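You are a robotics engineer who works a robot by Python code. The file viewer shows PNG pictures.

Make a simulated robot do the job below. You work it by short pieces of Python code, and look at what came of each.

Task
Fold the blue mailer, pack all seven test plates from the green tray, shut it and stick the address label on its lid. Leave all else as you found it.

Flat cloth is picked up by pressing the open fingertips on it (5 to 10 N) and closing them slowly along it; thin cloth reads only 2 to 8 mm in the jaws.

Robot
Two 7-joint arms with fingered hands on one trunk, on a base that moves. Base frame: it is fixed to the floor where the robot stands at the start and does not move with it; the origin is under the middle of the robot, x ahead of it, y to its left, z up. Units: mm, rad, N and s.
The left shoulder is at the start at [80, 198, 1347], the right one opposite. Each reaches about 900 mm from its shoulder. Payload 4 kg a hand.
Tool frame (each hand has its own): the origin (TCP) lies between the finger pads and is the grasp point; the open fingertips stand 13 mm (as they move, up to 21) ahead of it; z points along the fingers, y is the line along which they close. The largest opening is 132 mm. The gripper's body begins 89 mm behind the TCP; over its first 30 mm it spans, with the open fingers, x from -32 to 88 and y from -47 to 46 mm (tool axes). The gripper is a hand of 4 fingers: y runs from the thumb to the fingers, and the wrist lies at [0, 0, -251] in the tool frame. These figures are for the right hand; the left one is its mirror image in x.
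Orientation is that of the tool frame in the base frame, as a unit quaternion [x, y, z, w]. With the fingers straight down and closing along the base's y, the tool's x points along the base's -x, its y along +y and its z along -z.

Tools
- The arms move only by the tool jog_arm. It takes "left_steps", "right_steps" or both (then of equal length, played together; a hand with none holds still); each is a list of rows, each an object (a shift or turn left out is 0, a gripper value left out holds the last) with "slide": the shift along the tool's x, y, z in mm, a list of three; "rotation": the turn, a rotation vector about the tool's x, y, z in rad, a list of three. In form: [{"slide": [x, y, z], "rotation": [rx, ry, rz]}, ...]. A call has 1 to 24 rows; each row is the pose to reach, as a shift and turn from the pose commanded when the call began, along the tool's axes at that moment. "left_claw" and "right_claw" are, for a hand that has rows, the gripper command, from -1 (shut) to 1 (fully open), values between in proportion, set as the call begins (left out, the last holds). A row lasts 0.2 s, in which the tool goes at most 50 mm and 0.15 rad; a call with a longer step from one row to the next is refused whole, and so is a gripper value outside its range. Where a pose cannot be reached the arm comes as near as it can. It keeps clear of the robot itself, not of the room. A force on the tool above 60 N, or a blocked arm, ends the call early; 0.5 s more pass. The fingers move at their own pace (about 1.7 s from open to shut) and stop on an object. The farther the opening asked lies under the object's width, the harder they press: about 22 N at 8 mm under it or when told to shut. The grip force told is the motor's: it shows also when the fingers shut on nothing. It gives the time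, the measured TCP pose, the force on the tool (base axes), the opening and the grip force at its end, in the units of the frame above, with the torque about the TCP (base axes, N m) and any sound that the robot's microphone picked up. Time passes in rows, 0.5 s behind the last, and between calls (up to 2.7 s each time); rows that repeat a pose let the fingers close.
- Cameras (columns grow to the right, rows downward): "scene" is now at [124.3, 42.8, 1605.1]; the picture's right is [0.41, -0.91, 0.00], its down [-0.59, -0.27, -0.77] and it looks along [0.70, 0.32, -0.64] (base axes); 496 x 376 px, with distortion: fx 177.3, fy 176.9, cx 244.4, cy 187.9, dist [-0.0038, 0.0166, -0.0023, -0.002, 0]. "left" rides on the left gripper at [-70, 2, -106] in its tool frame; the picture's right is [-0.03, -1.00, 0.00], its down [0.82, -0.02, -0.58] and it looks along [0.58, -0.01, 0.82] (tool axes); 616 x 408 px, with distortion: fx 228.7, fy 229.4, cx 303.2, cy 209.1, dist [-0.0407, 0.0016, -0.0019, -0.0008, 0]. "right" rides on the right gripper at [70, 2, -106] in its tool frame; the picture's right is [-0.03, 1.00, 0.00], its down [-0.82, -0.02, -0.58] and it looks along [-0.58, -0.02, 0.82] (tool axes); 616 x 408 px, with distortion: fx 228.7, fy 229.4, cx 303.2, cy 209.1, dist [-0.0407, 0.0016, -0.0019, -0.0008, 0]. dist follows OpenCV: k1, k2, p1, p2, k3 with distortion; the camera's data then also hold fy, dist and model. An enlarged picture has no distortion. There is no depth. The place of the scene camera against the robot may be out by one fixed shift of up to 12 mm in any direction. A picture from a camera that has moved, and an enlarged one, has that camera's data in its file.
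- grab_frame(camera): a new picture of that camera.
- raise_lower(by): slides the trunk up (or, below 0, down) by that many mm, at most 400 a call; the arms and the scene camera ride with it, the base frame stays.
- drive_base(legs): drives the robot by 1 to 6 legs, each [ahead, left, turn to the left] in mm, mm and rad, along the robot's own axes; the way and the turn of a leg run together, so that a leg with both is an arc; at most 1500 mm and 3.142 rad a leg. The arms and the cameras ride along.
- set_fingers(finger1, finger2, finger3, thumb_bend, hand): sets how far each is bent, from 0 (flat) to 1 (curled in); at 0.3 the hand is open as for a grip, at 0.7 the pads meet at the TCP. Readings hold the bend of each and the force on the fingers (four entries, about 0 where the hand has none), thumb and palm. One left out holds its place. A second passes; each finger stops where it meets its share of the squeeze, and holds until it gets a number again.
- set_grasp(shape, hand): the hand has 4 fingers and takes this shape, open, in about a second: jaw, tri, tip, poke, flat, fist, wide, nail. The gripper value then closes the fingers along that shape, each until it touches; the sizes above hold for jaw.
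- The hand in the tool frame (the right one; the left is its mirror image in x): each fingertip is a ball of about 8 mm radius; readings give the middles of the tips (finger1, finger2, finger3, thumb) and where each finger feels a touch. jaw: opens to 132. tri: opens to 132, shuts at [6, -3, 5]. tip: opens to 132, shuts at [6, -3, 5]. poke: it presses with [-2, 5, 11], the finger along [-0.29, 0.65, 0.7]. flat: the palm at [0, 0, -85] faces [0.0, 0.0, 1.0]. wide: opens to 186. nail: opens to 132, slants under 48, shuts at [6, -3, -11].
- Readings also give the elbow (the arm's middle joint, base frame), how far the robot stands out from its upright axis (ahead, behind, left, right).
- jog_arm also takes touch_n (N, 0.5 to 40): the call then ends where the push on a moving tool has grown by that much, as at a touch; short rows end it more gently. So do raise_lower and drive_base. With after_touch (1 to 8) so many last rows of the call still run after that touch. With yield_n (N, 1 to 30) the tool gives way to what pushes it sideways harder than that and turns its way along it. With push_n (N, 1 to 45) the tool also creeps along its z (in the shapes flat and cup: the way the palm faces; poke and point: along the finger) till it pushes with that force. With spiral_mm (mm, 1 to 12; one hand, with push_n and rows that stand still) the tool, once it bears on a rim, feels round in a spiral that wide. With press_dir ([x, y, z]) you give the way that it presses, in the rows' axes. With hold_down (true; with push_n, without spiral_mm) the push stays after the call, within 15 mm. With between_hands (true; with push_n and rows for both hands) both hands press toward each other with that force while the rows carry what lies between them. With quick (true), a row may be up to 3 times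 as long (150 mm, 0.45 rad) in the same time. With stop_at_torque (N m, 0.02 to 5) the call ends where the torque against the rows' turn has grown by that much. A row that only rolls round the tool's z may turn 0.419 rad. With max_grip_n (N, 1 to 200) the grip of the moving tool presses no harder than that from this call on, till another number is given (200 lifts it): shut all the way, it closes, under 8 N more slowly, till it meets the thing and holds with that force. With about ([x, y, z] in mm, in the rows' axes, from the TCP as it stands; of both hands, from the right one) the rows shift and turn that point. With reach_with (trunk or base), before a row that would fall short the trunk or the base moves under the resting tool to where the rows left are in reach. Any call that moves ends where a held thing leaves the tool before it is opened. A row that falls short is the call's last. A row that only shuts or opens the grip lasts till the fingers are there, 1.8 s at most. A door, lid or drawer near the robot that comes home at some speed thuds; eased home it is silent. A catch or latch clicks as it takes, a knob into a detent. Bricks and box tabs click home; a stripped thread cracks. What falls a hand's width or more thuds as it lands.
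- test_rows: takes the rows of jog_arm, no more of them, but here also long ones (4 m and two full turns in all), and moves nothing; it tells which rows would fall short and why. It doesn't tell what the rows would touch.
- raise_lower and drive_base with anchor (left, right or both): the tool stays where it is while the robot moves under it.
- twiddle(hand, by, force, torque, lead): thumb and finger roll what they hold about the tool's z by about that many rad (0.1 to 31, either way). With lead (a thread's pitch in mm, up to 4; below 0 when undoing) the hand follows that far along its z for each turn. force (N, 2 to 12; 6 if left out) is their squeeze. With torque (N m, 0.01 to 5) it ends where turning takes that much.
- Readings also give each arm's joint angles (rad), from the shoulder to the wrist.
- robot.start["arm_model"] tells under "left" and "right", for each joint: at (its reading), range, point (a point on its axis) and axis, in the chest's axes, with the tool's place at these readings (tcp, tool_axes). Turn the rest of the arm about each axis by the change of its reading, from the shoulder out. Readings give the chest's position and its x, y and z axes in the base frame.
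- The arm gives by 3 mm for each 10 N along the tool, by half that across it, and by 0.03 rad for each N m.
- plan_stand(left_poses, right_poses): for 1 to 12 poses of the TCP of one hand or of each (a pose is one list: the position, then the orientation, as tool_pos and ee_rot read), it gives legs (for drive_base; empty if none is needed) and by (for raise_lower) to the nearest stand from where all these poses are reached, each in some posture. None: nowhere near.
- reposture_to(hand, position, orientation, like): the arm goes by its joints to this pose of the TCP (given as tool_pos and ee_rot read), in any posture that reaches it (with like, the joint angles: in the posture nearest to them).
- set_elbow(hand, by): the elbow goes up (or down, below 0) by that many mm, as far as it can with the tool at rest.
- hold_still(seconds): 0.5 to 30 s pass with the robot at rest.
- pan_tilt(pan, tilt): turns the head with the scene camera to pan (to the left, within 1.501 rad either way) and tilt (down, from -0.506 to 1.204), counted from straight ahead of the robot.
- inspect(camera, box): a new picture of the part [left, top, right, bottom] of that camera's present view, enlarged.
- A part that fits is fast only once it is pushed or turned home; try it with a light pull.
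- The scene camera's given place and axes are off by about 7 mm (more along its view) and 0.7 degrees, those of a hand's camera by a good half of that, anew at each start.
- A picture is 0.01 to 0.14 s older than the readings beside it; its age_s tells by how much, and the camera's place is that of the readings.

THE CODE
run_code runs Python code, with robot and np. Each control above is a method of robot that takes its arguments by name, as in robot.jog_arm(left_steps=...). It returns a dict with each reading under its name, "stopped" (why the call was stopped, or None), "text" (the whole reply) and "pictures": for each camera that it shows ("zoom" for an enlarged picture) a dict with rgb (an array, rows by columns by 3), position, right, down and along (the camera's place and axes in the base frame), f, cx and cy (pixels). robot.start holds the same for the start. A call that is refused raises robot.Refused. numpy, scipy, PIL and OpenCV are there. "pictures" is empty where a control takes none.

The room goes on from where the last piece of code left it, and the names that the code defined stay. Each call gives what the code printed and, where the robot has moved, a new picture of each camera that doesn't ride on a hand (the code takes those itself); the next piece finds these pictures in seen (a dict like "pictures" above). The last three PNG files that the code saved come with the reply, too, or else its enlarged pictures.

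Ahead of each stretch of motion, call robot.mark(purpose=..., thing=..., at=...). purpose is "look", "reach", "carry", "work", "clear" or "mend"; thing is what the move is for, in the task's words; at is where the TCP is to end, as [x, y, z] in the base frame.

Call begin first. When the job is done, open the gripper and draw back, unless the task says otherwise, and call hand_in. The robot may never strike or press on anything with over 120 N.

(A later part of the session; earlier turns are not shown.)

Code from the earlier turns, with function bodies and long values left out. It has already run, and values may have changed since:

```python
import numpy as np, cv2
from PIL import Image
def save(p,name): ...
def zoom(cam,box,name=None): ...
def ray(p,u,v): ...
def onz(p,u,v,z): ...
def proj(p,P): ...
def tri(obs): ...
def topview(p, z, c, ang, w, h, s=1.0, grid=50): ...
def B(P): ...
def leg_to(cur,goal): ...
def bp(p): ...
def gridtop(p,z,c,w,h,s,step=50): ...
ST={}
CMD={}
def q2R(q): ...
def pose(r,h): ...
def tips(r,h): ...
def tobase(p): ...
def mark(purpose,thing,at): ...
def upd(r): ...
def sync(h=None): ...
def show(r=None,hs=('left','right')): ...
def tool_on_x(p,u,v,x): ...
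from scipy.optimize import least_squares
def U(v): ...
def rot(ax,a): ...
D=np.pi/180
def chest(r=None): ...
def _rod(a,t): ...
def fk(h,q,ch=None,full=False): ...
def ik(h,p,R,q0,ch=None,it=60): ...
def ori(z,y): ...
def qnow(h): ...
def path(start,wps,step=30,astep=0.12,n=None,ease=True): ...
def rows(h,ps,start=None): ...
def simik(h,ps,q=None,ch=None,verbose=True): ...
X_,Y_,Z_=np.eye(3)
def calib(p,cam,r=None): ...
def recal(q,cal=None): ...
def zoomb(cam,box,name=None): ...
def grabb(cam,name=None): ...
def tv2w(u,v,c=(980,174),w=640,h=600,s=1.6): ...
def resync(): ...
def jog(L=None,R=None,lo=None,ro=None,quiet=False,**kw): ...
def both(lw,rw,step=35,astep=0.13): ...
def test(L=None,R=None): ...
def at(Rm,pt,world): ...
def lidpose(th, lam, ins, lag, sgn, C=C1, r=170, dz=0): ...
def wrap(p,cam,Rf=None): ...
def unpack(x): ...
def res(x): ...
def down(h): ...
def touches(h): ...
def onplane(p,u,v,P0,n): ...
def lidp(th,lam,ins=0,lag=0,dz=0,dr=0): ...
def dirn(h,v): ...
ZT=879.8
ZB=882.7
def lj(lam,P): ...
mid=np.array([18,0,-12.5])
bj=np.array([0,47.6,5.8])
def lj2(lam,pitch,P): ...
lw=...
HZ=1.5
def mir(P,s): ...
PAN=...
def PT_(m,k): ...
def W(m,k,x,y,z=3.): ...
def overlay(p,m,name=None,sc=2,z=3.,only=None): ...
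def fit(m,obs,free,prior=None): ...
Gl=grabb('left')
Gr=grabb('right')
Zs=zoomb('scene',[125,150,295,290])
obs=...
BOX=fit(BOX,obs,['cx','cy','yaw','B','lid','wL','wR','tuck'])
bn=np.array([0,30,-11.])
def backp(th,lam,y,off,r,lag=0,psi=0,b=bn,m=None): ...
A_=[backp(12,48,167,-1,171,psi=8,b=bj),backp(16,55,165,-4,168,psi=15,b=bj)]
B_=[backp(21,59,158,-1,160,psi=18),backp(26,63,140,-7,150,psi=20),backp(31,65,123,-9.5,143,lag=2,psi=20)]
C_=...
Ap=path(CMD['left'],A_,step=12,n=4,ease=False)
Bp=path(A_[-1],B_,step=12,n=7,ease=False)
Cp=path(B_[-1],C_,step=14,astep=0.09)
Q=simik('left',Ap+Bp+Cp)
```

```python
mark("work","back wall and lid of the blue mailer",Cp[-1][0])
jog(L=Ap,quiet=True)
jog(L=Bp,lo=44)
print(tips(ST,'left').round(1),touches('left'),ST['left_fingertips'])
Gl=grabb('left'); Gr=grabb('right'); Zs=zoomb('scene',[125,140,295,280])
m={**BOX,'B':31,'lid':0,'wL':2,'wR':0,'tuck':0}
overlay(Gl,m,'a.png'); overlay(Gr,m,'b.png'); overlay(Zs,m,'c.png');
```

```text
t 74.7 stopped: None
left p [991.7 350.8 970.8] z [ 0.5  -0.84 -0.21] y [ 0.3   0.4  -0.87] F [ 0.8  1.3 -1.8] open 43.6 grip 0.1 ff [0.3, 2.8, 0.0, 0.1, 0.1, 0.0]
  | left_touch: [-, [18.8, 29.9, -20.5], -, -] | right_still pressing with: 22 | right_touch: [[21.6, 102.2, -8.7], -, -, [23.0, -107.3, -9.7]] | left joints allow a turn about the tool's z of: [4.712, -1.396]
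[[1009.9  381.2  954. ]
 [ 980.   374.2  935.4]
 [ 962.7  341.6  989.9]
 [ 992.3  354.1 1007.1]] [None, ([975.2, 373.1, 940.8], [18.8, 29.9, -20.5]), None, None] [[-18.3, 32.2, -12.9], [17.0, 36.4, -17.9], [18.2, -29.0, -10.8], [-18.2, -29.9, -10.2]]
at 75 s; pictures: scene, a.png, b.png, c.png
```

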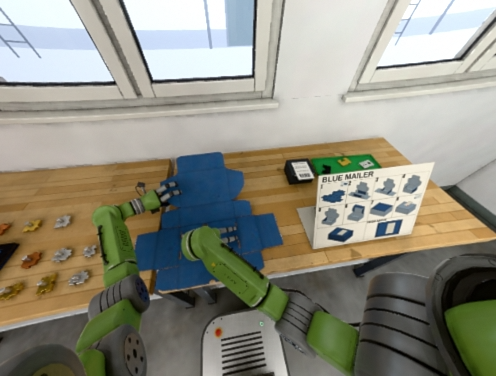

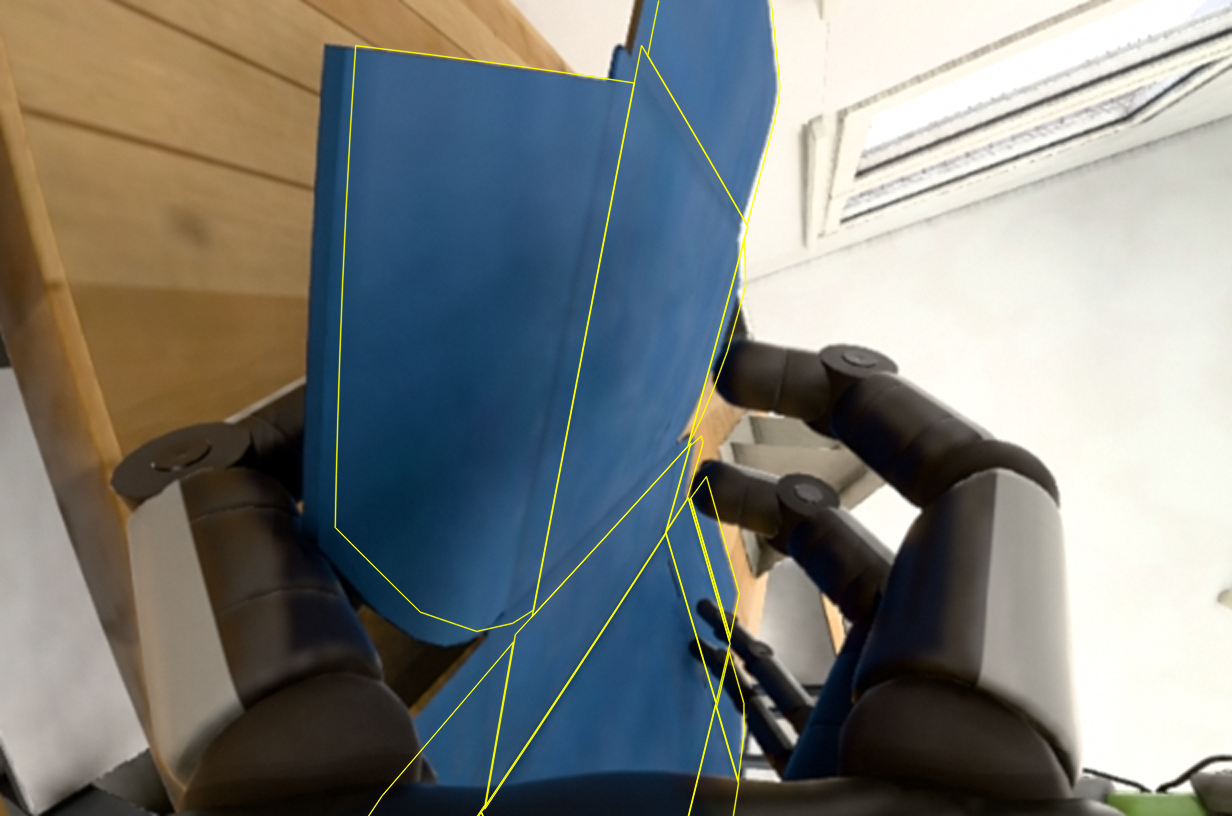

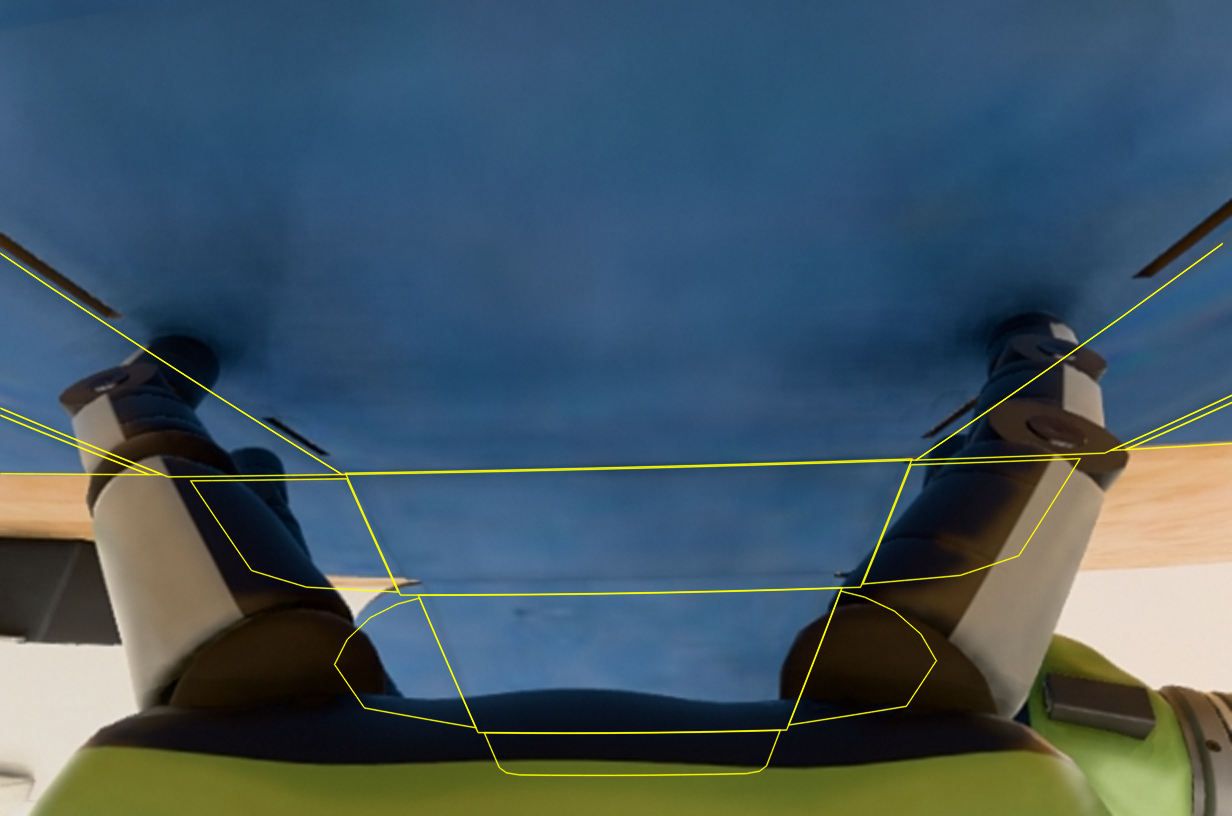

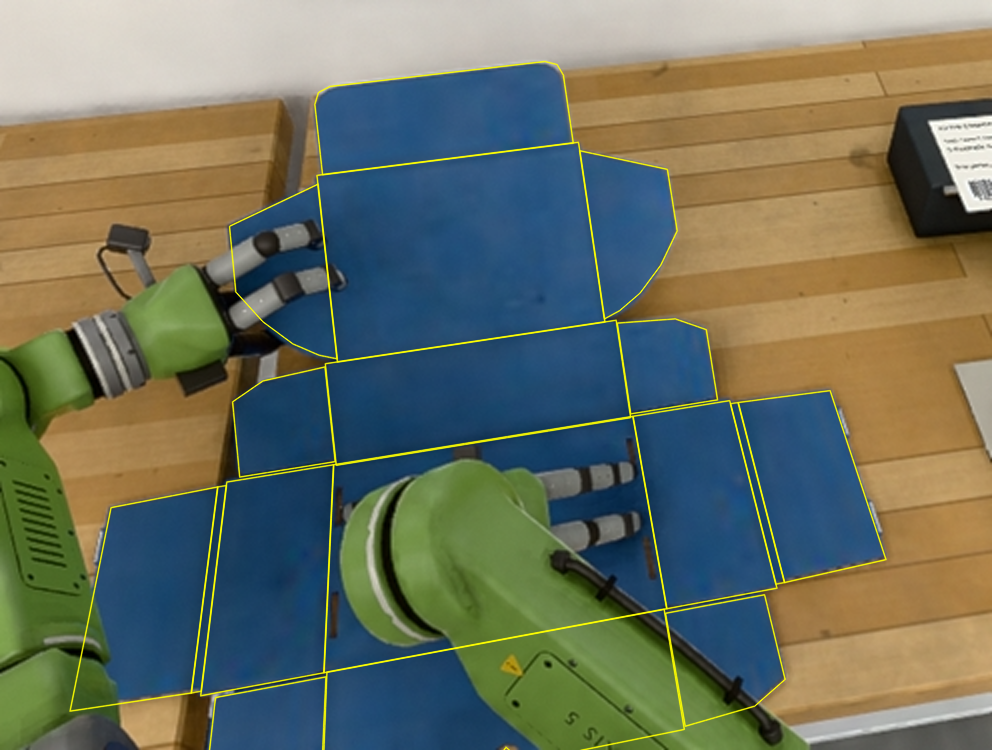

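```python
def arcB(t,extra=0): return backp(t,65,121,-9.5,141,lag=2+(t-31)*0.18,psi=max(20-(t-31)*0.2,5))
jog(L=[arcB(t) for t in np.arange(34,70,5.)])
print(touches('left'),ST['left_fingertips'])
jog(L=[arcB(t) for t in np.arange(73,104,5.)])
print(touches('left'),ST['left_fingertips'])
Gl=grabb('left'); Gr=grabb('right'); Zs=zoomb('scene',[110,140,300,290])
m={**BOX,'B':96,'lid':10,'wL':2,'wR':0,'tuck':0}
overlay(Gl,m,'a.png'); overlay(Gr,m,'b.png'); overlay(Zs,m,'c.png');
```

```text
t 76.8 stopped: None
left p [ 911.   347.8 1027. ] z [ 0.49 -0.87 -0.04] y [ 0.73  0.43 -0.53] F [ 1.3  0.7 -1.4] open 43.0 grip 0.1 ff [1.9, 1.8, 0.0, 0.0, 0.0, 0.1]
  | left_touch: [[-16.2, 37.6, -68.7], [20.9, 21.8, -13.3], -, -] | right_still pressing with: 22 | right_touch: [[21.1, 104.3, -8.5], -, -, [23.2, -106.2, -8.7]] | left joints allow a turn about the tool's z of: [4.363, -1.745]
[([912.9, 427.7, 1023.2], [-16.2, 37.6, -68.7]), ([910.4, 363.9, 998.2], [20.9, 21.8, -13.3]), None, None] [[-18.5, 30.4, -11.0], [17.6, 26.8, -10.8], [18.2, -29.0, -10.8], [-18.0, -30.2, -10.9]]
t 78.7 stopped: None
left p [ 818.6  344.5 1024.4] z [ 0.45 -0.89  0.09] y [ 0.89  0.45 -0.08] F [ 1.3  2.7 -0.8] open 44.0 grip 0.2 ff [2.0, 1.4, 0.0, 0.0, 0.0, 0.1]
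  | left_touch: [[-16.1, 33.3, -73.7], [21.1, 23.9, -13.0], -, -] | right_still pressing with: 22 | right_touch: [[20.9, 101.4, -7.9], -, -, [22.6, -107.2, -10.5]] | left joints allow a turn about the tool's z of: [3.84, -2.094]
[([815.6, 426.6, 1031.5], [-16.1, 33.3, -73.7]), ([833.4, 364.3, 1000.5], [21.1, 23.9, -13.0]), None, None] [[-18.5, 30.4, -11.0], [17.2, 29.7, -11.2], [18.2, -29.0, -10.8], [-18.0, -30.2, -10.9]]
at 79 s; pictures: scene, a.png, b.png, c.png
```

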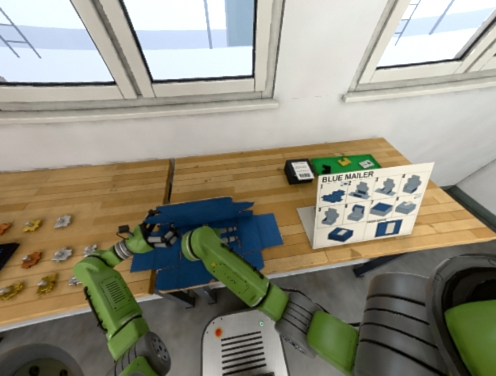

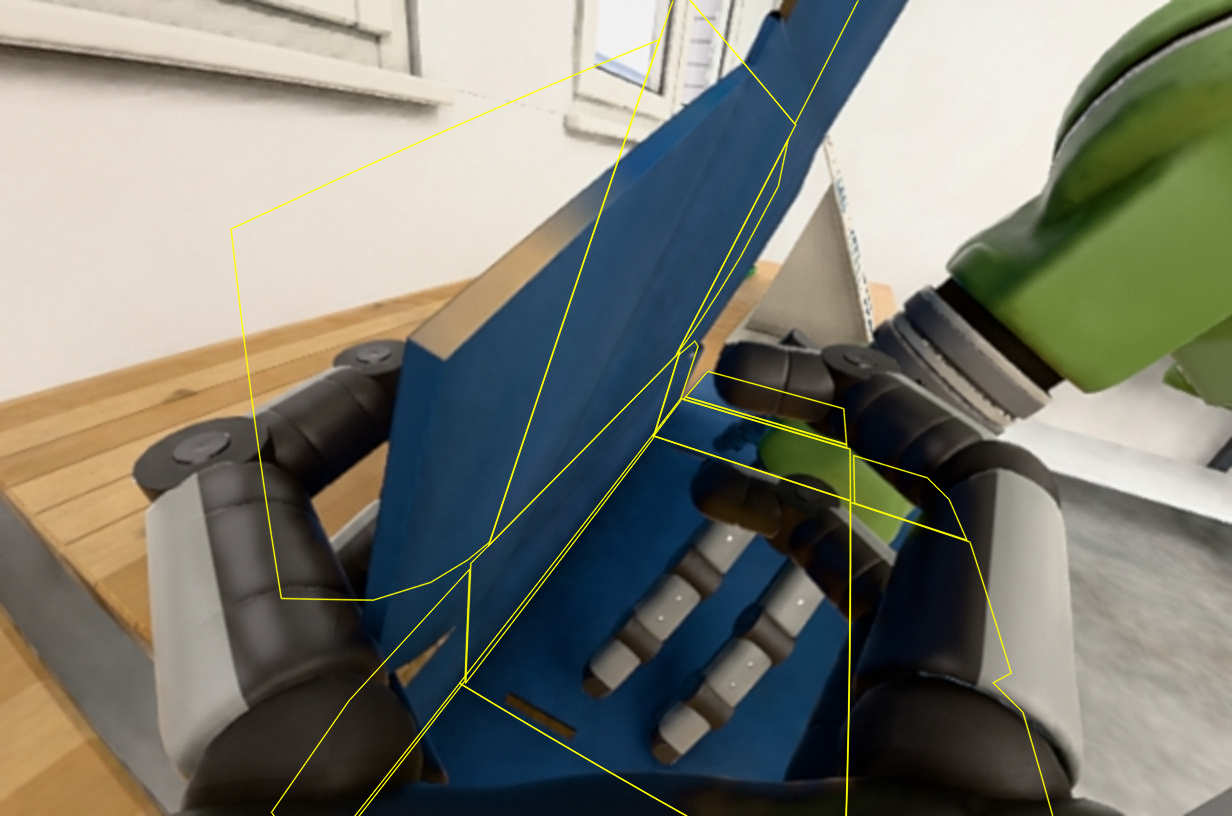

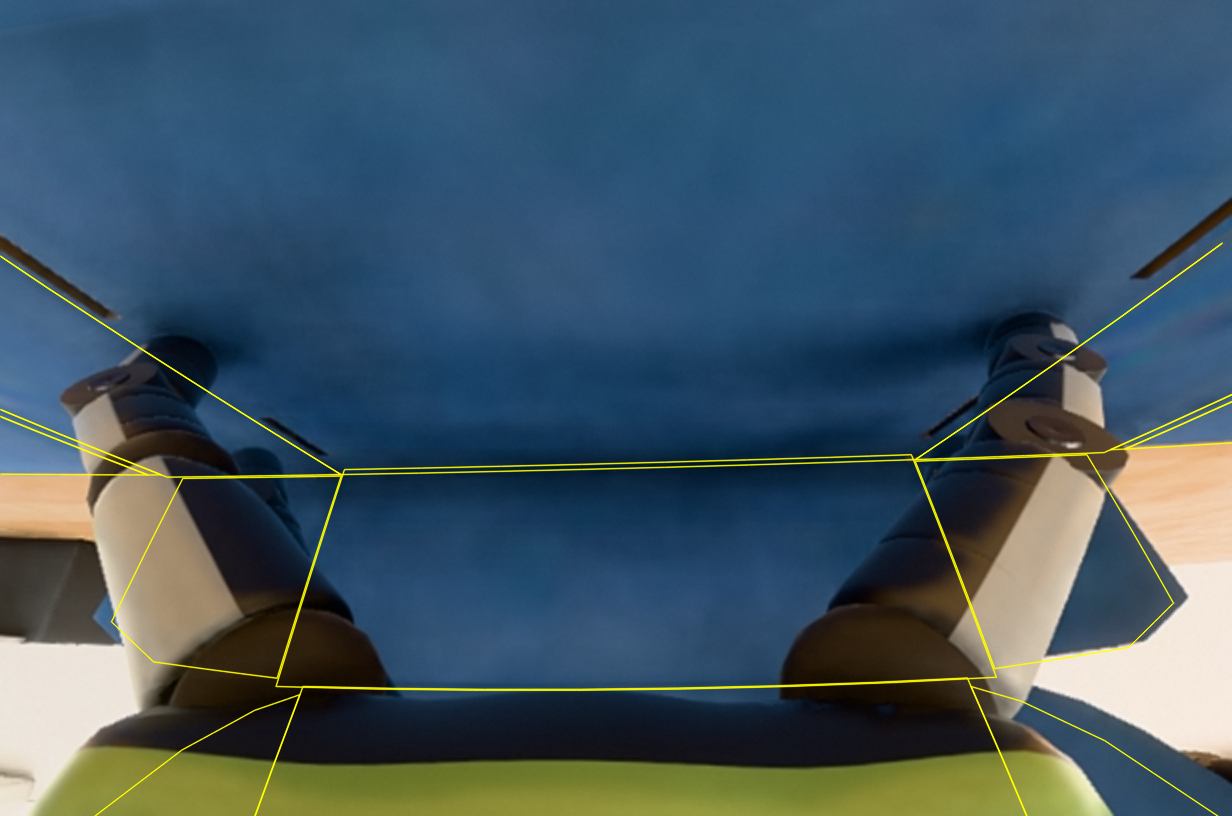

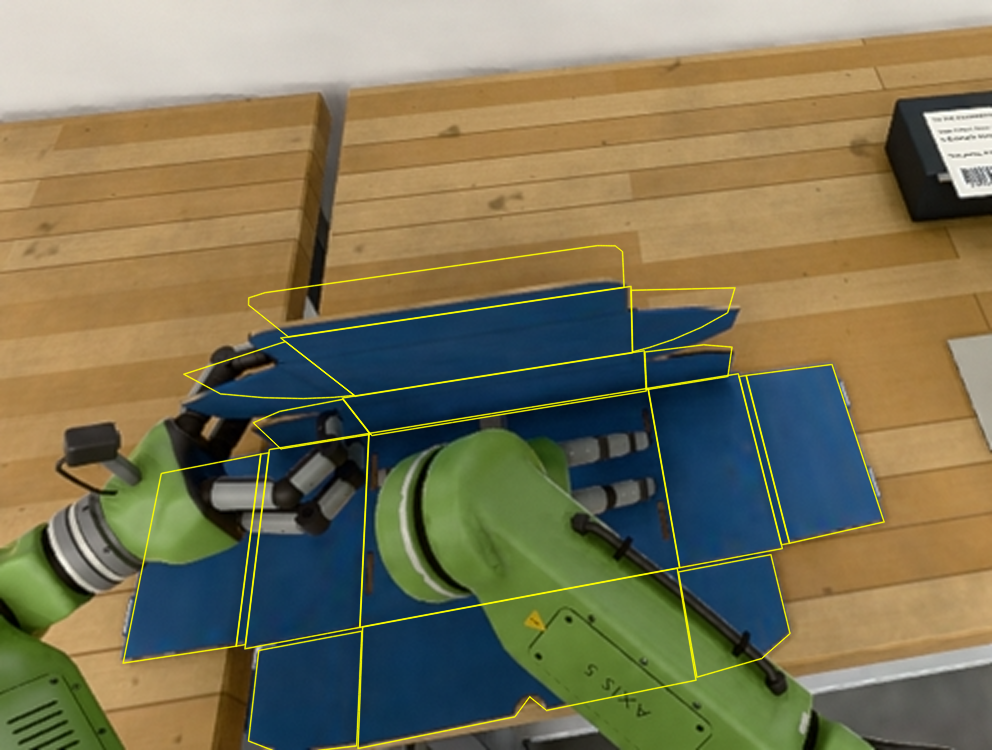

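```python
obs=[(Gl,'wL',(282,180.3),(222,180)),(Gl,'wL',(228,180.3),(194,315)),(Gl,'lid',(315.5,108.5),(391,13)),(Gl,'base',(57.4,114.2),(255,349)),(Gl,'base',(25.7,114.2),(287,367)),
(Gr,'bfL',(141.5,191.5),(594,299)),(Gr,'bfR',(141.5,-191.5),(47,308)),(Gr,'base',(57.4,-114.2),(163,228)),(Gr,'base',(57.4,114.2),(464,218)),(Gr,'base',(-25.7,114.2),(571,137)),(Gr,'base',(-25.7,-114.2),(57,157)),
(Zs,'wR',(282,-180.3),(369,155)),(Zs,'wL',(282,180.3),(91,205)),(Zs,'tuck',(386,-100),(313,141)),(Zs,'tuck',(386,100),(126,168)),(Zs,'bfR',(141.5,-191.5),(366,175))]
BOX=fit({**m,'lid':15},obs,['cx','cy','yaw','B','lid','wL','wR','tuck'])
overlay(Gl,BOX,'a.png'); overlay(Zs,BOX,'c.png');
```

```text
{'cx': 790.7, 'cy': 245.4, 'yaw': 1.4, 'B': 102.5, 'lid': 7.3, 'wL': 5.1, 'wR': 1.1, 'tuck': -0.2} res [2, -2, -8, 16, 0, 0, -1, -3, -1, -2, -1, -1, 1, 0, -2, 0, 0, 1, 2, 1, -1, 1, 1, 0, 1, -3, -2, 0, -2, 1, 1, 1]
at 79 s; pictures: a.png, c.png
```

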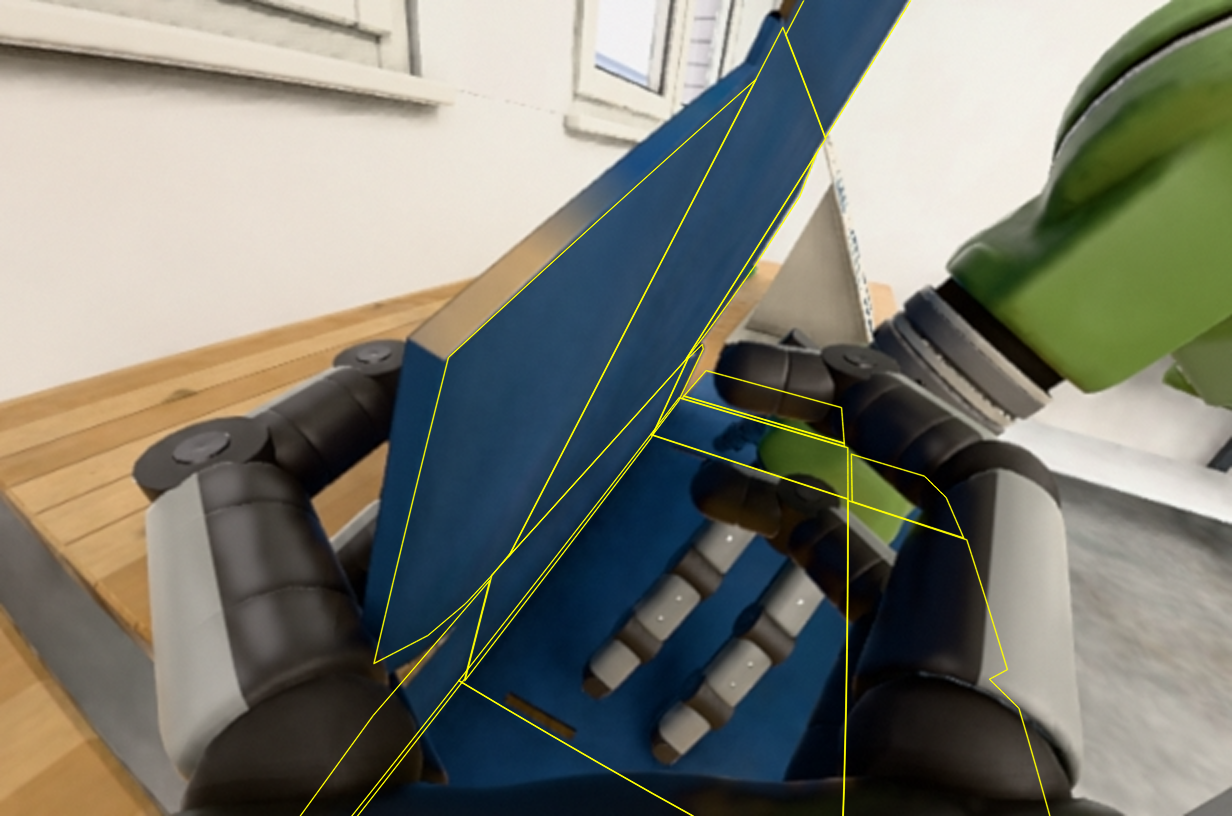

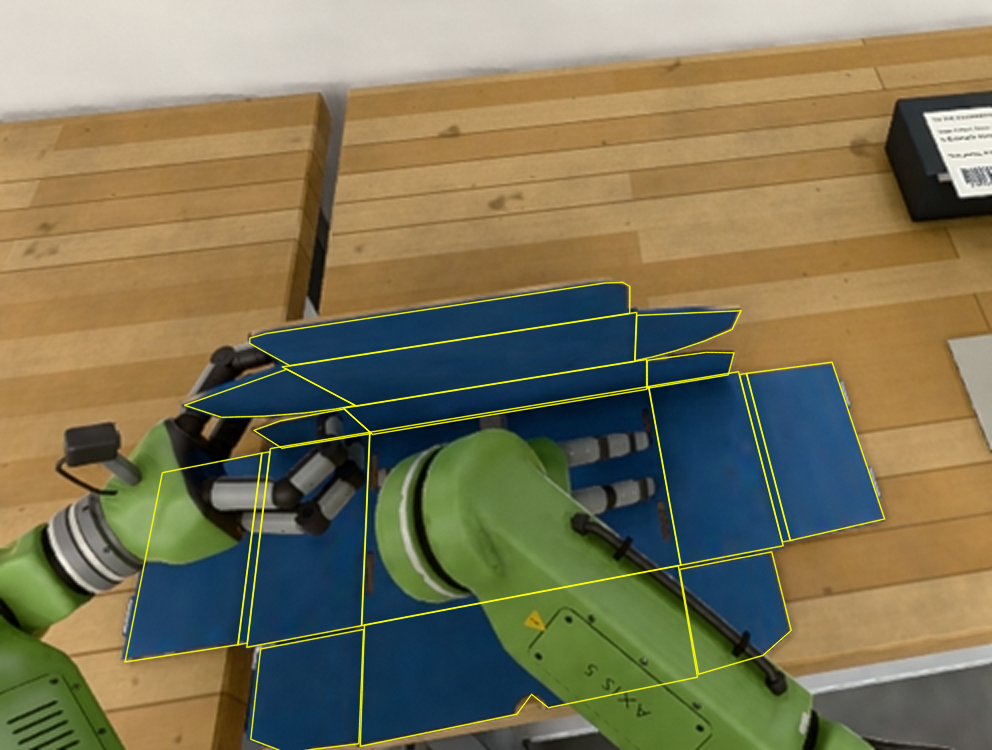

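```python
def arcB(t,y=128,r=138): return backp(t,67,y,-9.5,r,lag=max(2+(t-31)*0.15,0),psi=max(20-(t-31)*0.2,5))
jog(L=[arcB(t) for t in (100,95,89,83,78,74)])
print(touches('left'))
Gl=grabb('left','a.png'); Gr=grabb('right','b.png'); Zs=zoomb('scene',[110,140,300,290],'c.png')
```

```text
t 80.4 stopped: None
left p [ 896.2  355.8 1023.6] z [ 0.45 -0.89  0.01] y [ 0.79  0.4  -0.46] F [ 1.  -0.6 -0.3] open 42.9 grip 0.1 ff [0.1, 0.8, 0.0, 0.1, 0.0, 0.1]
  | left_touch: [-, [20.0, 23.7, -13.8], -, -] | right_still pressing with: 22 | right_touch: [[21.5, 103.2, -7.7], -, -, [23.2, -107.1, -9.1]] | left joints allow a turn about the tool's z of: [4.189, -1.92]
[None, ([900.7, 373.2, 994.8], [20.0, 23.7, -13.8]), None, None]
at 80 s; pictures: scene, a.png, b.png, c.png
```

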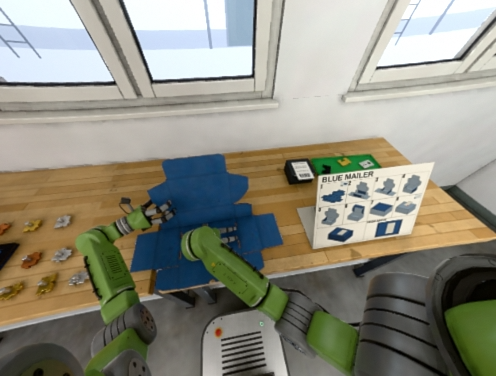

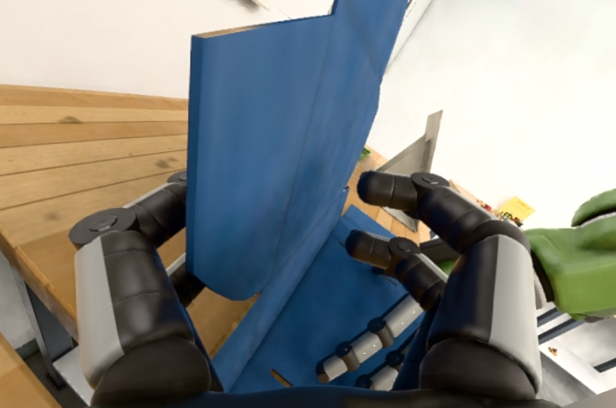

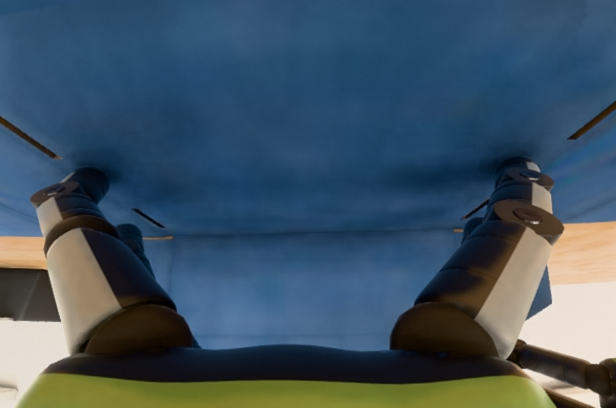

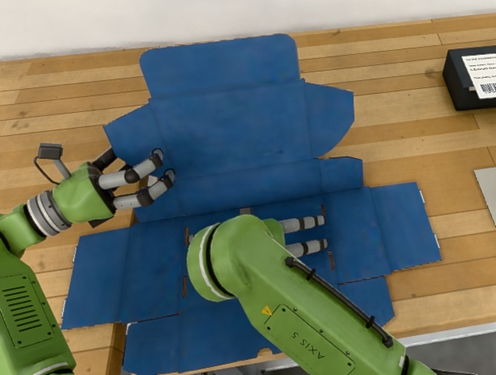

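```python
p,Rm=pose(ST,'right'); Rh=rot(Y_,-50*D)@ori(-Z_,Y_)
tipR=p+Rm@mid; print(tipR)
g=at(Rh,mid,[790-48,240,ZB+11])
Rp=[CMD['right']]*2+path(CMD['right'],[(p+[-2,0,4],Rm),g],n=7)
Lp=[arcB(t) for t in (69,64,60,57,55)]
test(Lp,Rp[-5:])
mark("work","back wall and lid of the blue mailer",g[0])
jog(Lp,Rp); print(touches('left'))
p,Rm=CMD['right']
jog(R=[(p-[0,0,3],Rm)]*4,push_n=22,press_dir=down('right'),hold_down=True)
Gl=grabb('left','a.png'); Gr=grabb('right','b.png'); Zs=zoomb('scene',[110,140,300,290],'c.png')
```

```text
[778.95580019 239.44535317 887.70005918]
every row is in reach
left fingertips at the last pose, as now bent (base frame): [[719.0, 753.0, 1001.0], [703.0, 734.0, 974.0], [678.0, 699.0, 1015.0], [694.0, 717.0, 1041.0]]
right fingertips at the last pose, as now bent (base frame): [[529.0, 620.0, 888.0], [551.0, 629.0, 915.0], [636.0, 444.0, 915.0], [613.0, 434.0, 889.0]]
t 83.5 stopped: None
left p [ 942.8  359.2 1007.2] z [ 0.48 -0.87 -0.06] y [ 0.62  0.39 -0.68] F [-0.7 -0.2  0.6] open 42.9 grip 0.2 ff [0.1, 0.0, 0.1, 0.1, 0.1, 0.0]
right p [761.2 238.8 895.6] z [ 0.77  0.   -0.64] y [-0.  1.  0.] F [-1.1  2.2  2.4] open 185.9 grip 0.0 ff [2.0, 0.0, 0.0, 0.0, 1.1, 0.0]
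  | right_touch: [[23.2, 102.2, -8.6], -, -, [23.8, -99.4, -8.6]] | left joints allow a turn about the tool's z of: [4.363, -1.571] | right joints allow a turn about the tool's z of: [0.873, -5.411]
None
t 84.8 stopped: None
right p [760.9 239.4 892.3] z [ 0.77  0.01 -0.64] y [-0.    1.    0.01] F [ 0.9 -3.7 23.1] open 185.8 grip 0.0 ff [10.5, 0.0, 0.1, 0.0, 12.2, 0.0]
  | left_mean force: [0.05, 0.08, -0.06] | right_mean force: [1.11, -2.23, 20.36] | right_still pressing with: 22 | right_touch: [[21.2, 104.1, -10.6], -, -, [20.5, -100.3, -11.3]] | right joints allow a turn about the tool's z of: [0.873, -5.585]
at 85 s; pictures: scene, a.png, b.png, c.png
```

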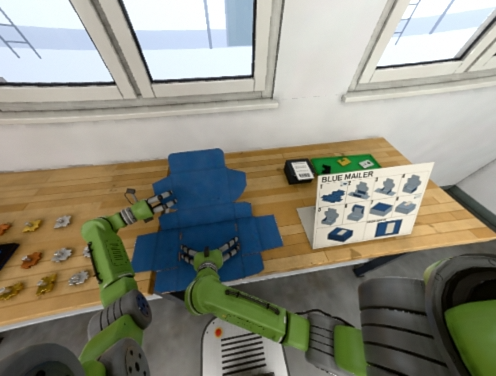

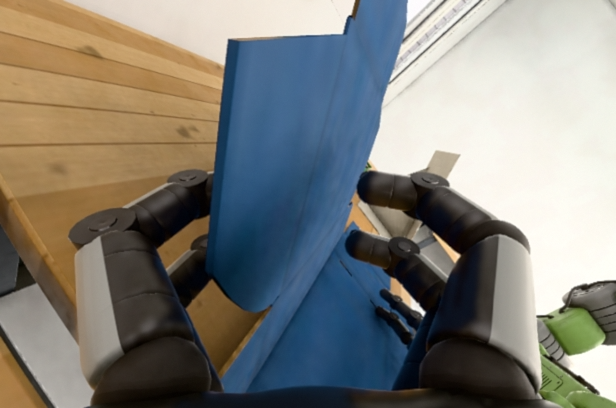

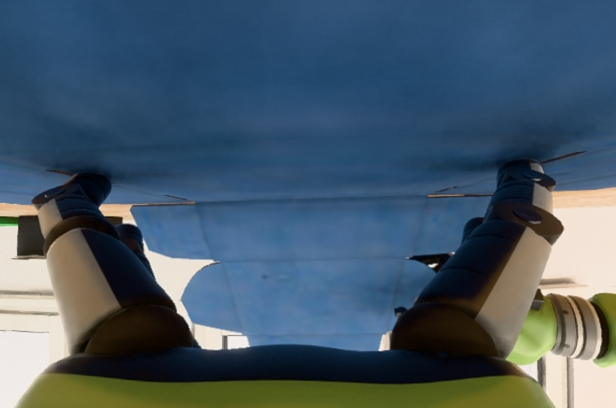

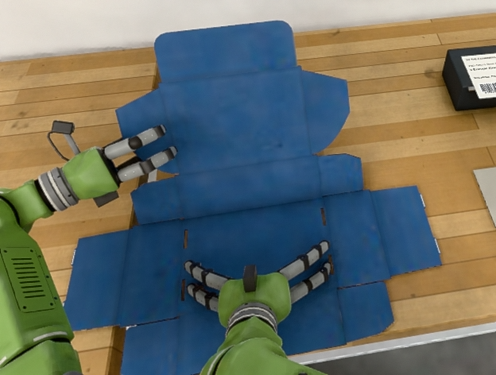

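```python
obs=[(Gl,'wL',(282,180.3),(241,41)),(Gl,'wL',(228,180.3),(214,276)),(Gr,'bfR',(141.5,-191.5),(144,243)),(Gr,'B',(160.5,-112),(220,262)),(Gr,'B',(160.5,112),(406,258)),(Gr,'base',(80.6,-118.5),(195,203)),(Gr,'base',(80.6,118.5),(428,196)),(Gr,'wR',(228,-180.3),(181,298)),
(Zs,'wR',(282,-180.3),(346,81)),(Zs,'wL',(282,180.3),(117,110)),(Zs,'tuck',(386,-100),(290,24)),(Zs,'tuck',(386,100),(157,38)),(Zs,'bfR',(141.5,-191.5),(360,158)),(Zs,'iL',(73.6,286.5),(78,238)),(Zs,'iL',(-73.6,286.5),(64,329)),(Zs,'iR',(73.6,-286.5),(415,186)),(Zs,'iR',(-73.6,-286.5),(441,265))]
BOX=fit({**BOX,'B':60,'lid':0},obs,['cx','cy','yaw','B','lid','wL','wR','tuck'])
def arcB(t,y=130,r=136): return backp(t,68,y,-9.5,r,lag=max(2+(t-31)*0.17,0),psi=max(20-(t-31)*0.2,3))
ps=[arcB(t) for t in np.arange(60,136,5.)]
Q=simik('left',ps); test(ps)
p,Rm=ps[-1]; print(p,p-251*Rm[:,2],p+Rm@[18,-29,-11],p+Rm@[18,-62,-55],p+Rm@[53,0,-145]); print(tips(ST,'right'))
```

```text
{'cx': 785.0, 'cy': 248.6, 'yaw': 0.6, 'B': 57.1, 'lid': -1.3, 'wL': 1.1, 'wR': -1.5, 'tuck': -22.3} res [0, 1, 0, -6, 5, 7, -1, 0, 2, -1, 1, -1, 1, -1, 0, 0, -1, -1, -2, 0, -2, -1, 2, -1, 0, 1, 0, 0, -6, 4, 0, -1, -1, 0]
left 16 worst 0.1 mm 0.001 rad @3 q_end [ 0.77 -0.29  0.53  1.14  2.86 -2.7   0.65]
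every row is in reach
left fingertips at the last pose, as now bent (base frame): [[539.0, 662.0, 1001.0], [553.0, 667.0, 968.0], [517.0, 626.0, 946.0], [502.0, 621.0, 978.0]]
[751.97957428 356.86904118 975.06453865] [669.61197833 588.37035991 923.84229186] [731.64134227 355.03673602 945.58575007] [689.40720409 382.96325295 924.10582398] [727.06181306 488.08329913 897.63118868]
[[738.89745204 344.09389854 888.4311238 ]
 [763.65900401 340.62179381 914.77025881]
 [763.60117202 137.52324716 913.71337469]
 [738.24190741 138.29137655 887.72245943]]
at 85 s; pictures: scene
```

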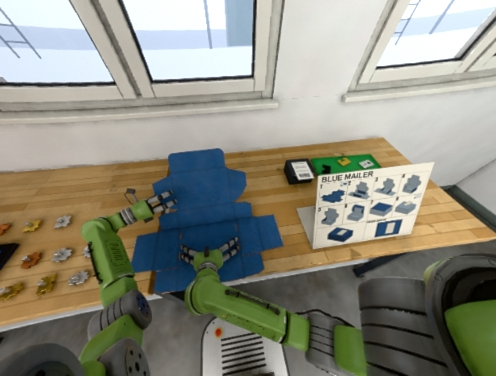

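```python
BOX['tuck']=0
def arcB(t,y=133):
    u=np.clip((t-55)/72,0,1)
    return backp(t,68+8*u,y,-9.5,137+11*u,lag=6+24*u,psi=15-35*u)
ps=[arcB(t) for t in np.arange(61,128,5.5)]
Q=simik('left',ps); test(ps)
p,Rm=ps[-1]; print(p.round(),'wrist',(p-251*Rm[:,2]).round(),'inner tip',(p+Rm@[18,-29,-11]).round(),'knuckle',(p+Rm@[18,-62,-55]).round(),'conn',(p+Rm@[53,0,-145]).round())
m={**BOX,'B':127,'lid':10}
def inpanel(m,k,P):
    R,t=PT_(m,k); return (R.T@(np.array(P)-t)).round(1)
for n,v in dict(nearout=[18,30,-11],farout=[-18,30,-11],farin=[-18,-29,-11],nearin=[18,-29,-11],nearknuckle=[18,60,-55],farknuckle=[-18,60,-55],nearbase=[18,42,-88],farbase=[-18,42,-88]).items(): print(n,inpanel(m,'lid',p+Rm@v))
pr,Rr=pose(ST,'right')
for n,v in dict(c1=[-53,0,-100],c2=[-53,0,-145],wr=[-60,0,-251],kn=[-30,75,-55]).items(): print(n,inpanel(m,'lid',pr+Rr@v))
```

```text
left 13 worst 0.0 mm 0.000 rad @9 q_end [ 0.75 -0.37  0.7   1.5   2.63 -2.83  1.2 ]
every row is in reach
left fingertips at the last pose, as now bent (base frame): [[553.0, 664.0, 1022.0], [551.0, 677.0, 988.0], [506.0, 641.0, 977.0], [506.0, 628.0, 1011.0]]
[756. 364. 996.] wrist [ 683.  593. 1071.] inner tip [727. 374. 977.] knuckle [683. 406. 983.] conn [720. 514. 990.]
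nearout [211.9 139.2  -8.6]
farout [237.8 126.8 -30.4]
farin [270.8 113.4  16.6]
nearin [244.9 125.7  38.4]
nearknuckle [213.1 186.1 -33.7]
farknuckle [239.  173.8 -55.5]
nearbase [236.7 212.1 -20.3]
farbase [262.6 199.8 -42.1]
c1 [267.   -9.4  31.1]
c2 [311.9  -9.3  33.7]
wr [418.1  -9.2  32.8]
kn [220.6  65.8  50.5]
at 85 s; pictures: scene
```

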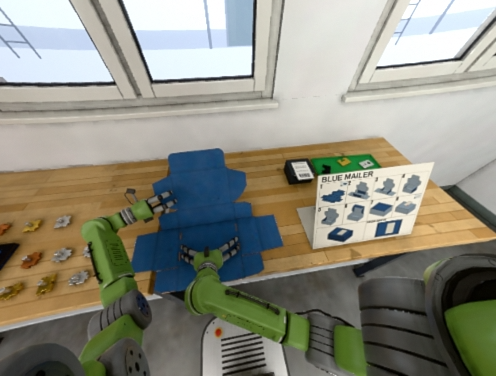

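```python
def arcB(t,y=129):
    u=np.clip((t-55)/76,0,1)
    return backp(t,68+8*u,y,-9.5,137+7*u,lag=6+25*u,psi=15-33*u)
ps=[arcB(t) for t in list(np.arange(61,126,6.5))+[128,131]]
mark("work","back wall and lid of the blue mailer",ps[-1][0])
jog(L=ps); print(touches('left'))
Gl=grabb('left','a.png'); Gr=grabb('right','b.png'); Zs=zoomb('scene',[110,160,300,310],'c.png')
```

```text
t 87.7 stopped: None
left p [750.6 357.  988.2] z [ 0.3  -0.92 -0.25] y [0.94 0.24 0.24] F [ 1.4 -0.3  1. ] open 42.9 grip 0.0 ff [0.0, 1.8, 0.1, 0.1, 0.1, 0.0]
  | left_touch: [-, [22.4, 24.0, -9.3], -, -] | right_still pressing with: 22 | right_touch: [[23.1, 103.1, -9.7], -, -, [22.9, -99.8, -11.0]] | left joints allow a turn about the tool's z of: [4.189, -2.094]
[None, ([773.9, 378.3, 975.3], [22.4, 24.0, -9.3]), None, None]
at 88 s; pictures: scene, a.png, b.png, c.png
```

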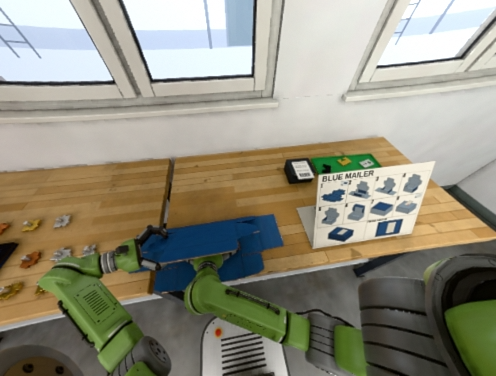

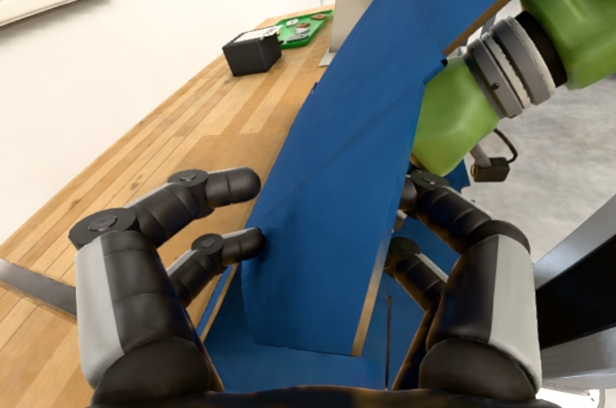

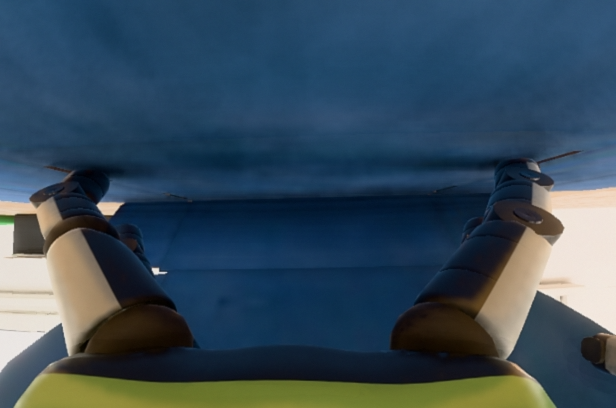

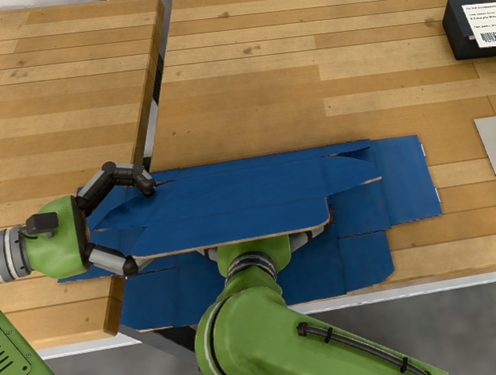

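```python
obs=[(Gl,'wL',(282,180.3,0),(352,354)),(Gl,'wL',(228,180.3,0),(252,342)),(Gl,'lid',(315.5,108.5,0),(441,62)),(Gr,'B',(160.5,-112),(167,273)),
(Zs,'wR',(282,-180.3),(382,178)),(Zs,'tuck',(386,-100),(327,222)),(Zs,'tuck',(386,100),(135,256))]
m=fit({**BOX,'B':127,'lid':10},obs,['B','lid','wL','wR','tuck'])
jog(L=[arcB(t) for t in (127,120,112,104,97,91,86,83)]); print(touches('left'))
Gl=grabb('left','a.png'); Gr=grabb('right','b.png'); Zs=zoomb('scene',[110,140,300,290],'c.png')
```

```text
{'B': 126.3, 'lid': 11.2, 'wL': 13.6, 'wR': 1.8, 'tuck': -3.0} res [-2, 11, 5, 5, -19, 2, 5, -2, -3, 0, -2, 0, -6, 0]
t 90.5 stopped: None
left p [ 866.3  358.2 1027. ] z [ 0.34 -0.94 -0.07] y [ 0.86  0.34 -0.37] F [ 0.9 -0.1  0. ] open 42.9 grip 0.0 ff [0.1, 0.1, 0.1, 0.1, 0.0, 0.0]
  | right_still pressing with: 22 | right_touch: [[23.4, 104.0, -9.8], -, -, [22.2, -102.1, -10.6]] | left joints allow a turn about the tool's z of: [4.363, -1.745]
None
at 90 s; pictures: scene, a.png, b.png, c.png
```

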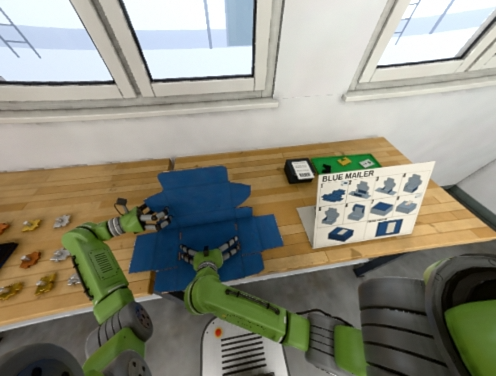

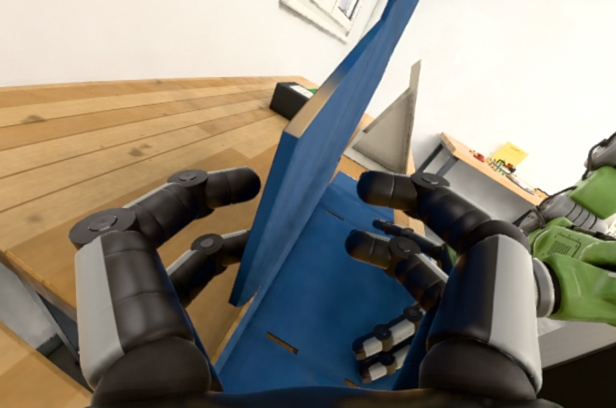

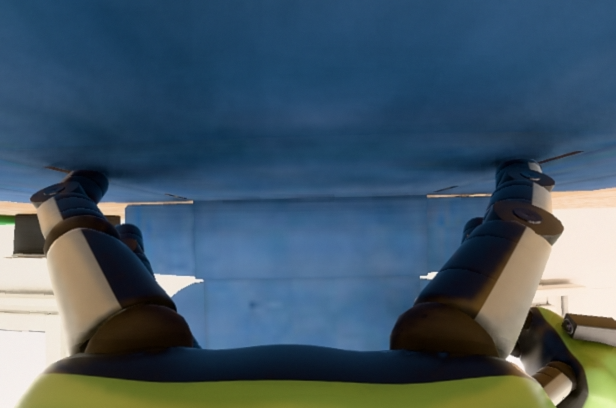

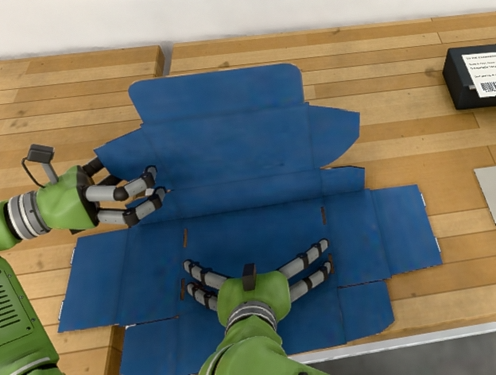

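```python
obs=[(Gl,'wL',(282,180.3),(296,140)),(Gl,'wL',(228,180.3),(238,306)),(Gr,'B',(160.5,-112),(204,280)),(Gr,'B',(160.5,112),(420,277)),(Gr,'base',(80.6,-118.5),(193,202)),(Gr,'base',(80.6,118.5),(428,196)),(Gl,'base',(57.4,114.2),(268,336)),(Gl,'base',(25.7,114.2),(297,351)),
(Zs,'wR',(282,-180.3),(359,113)),(Zs,'wL',(282,180.3),(94,150)),(Zs,'bfR',(141.5,-191.5),(364,169)),(Zs,'lid',(315.5,-108.5),(307,102)),(Zs,'iL',(73.6,286.5),(76,238)),(Zs,'iL',(-73.6,286.5),(59,331)),(Zs,'iR',(73.6,-286.5),(416,184)),(Zs,'iR',(-73.6,-286.5),(442,264))]
BOX=fit({**BOX,'B':88,'lid':0},obs,['cx','cy','yaw','B','lid','wL','wR'])
overlay(Zs,BOX,'a.png'); overlay(Gl,BOX,'b.png');
```

```text
{'cx': 783.4, 'cy': 247.9, 'yaw': 0.9, 'B': 84.4, 'lid': 1.9, 'wL': 4.2, 'wR': 2.3} res [0, 0, 0, -2, -1, -3, 4, -3, 2, -2, 1, -2, -1, -3, 0, 0, -1, 0, -1, 1, 0, 0, 0, 0, 1, 0, -2, 3, 0, 0, 0, 0]
at 90 s; pictures: a.png, b.png
```

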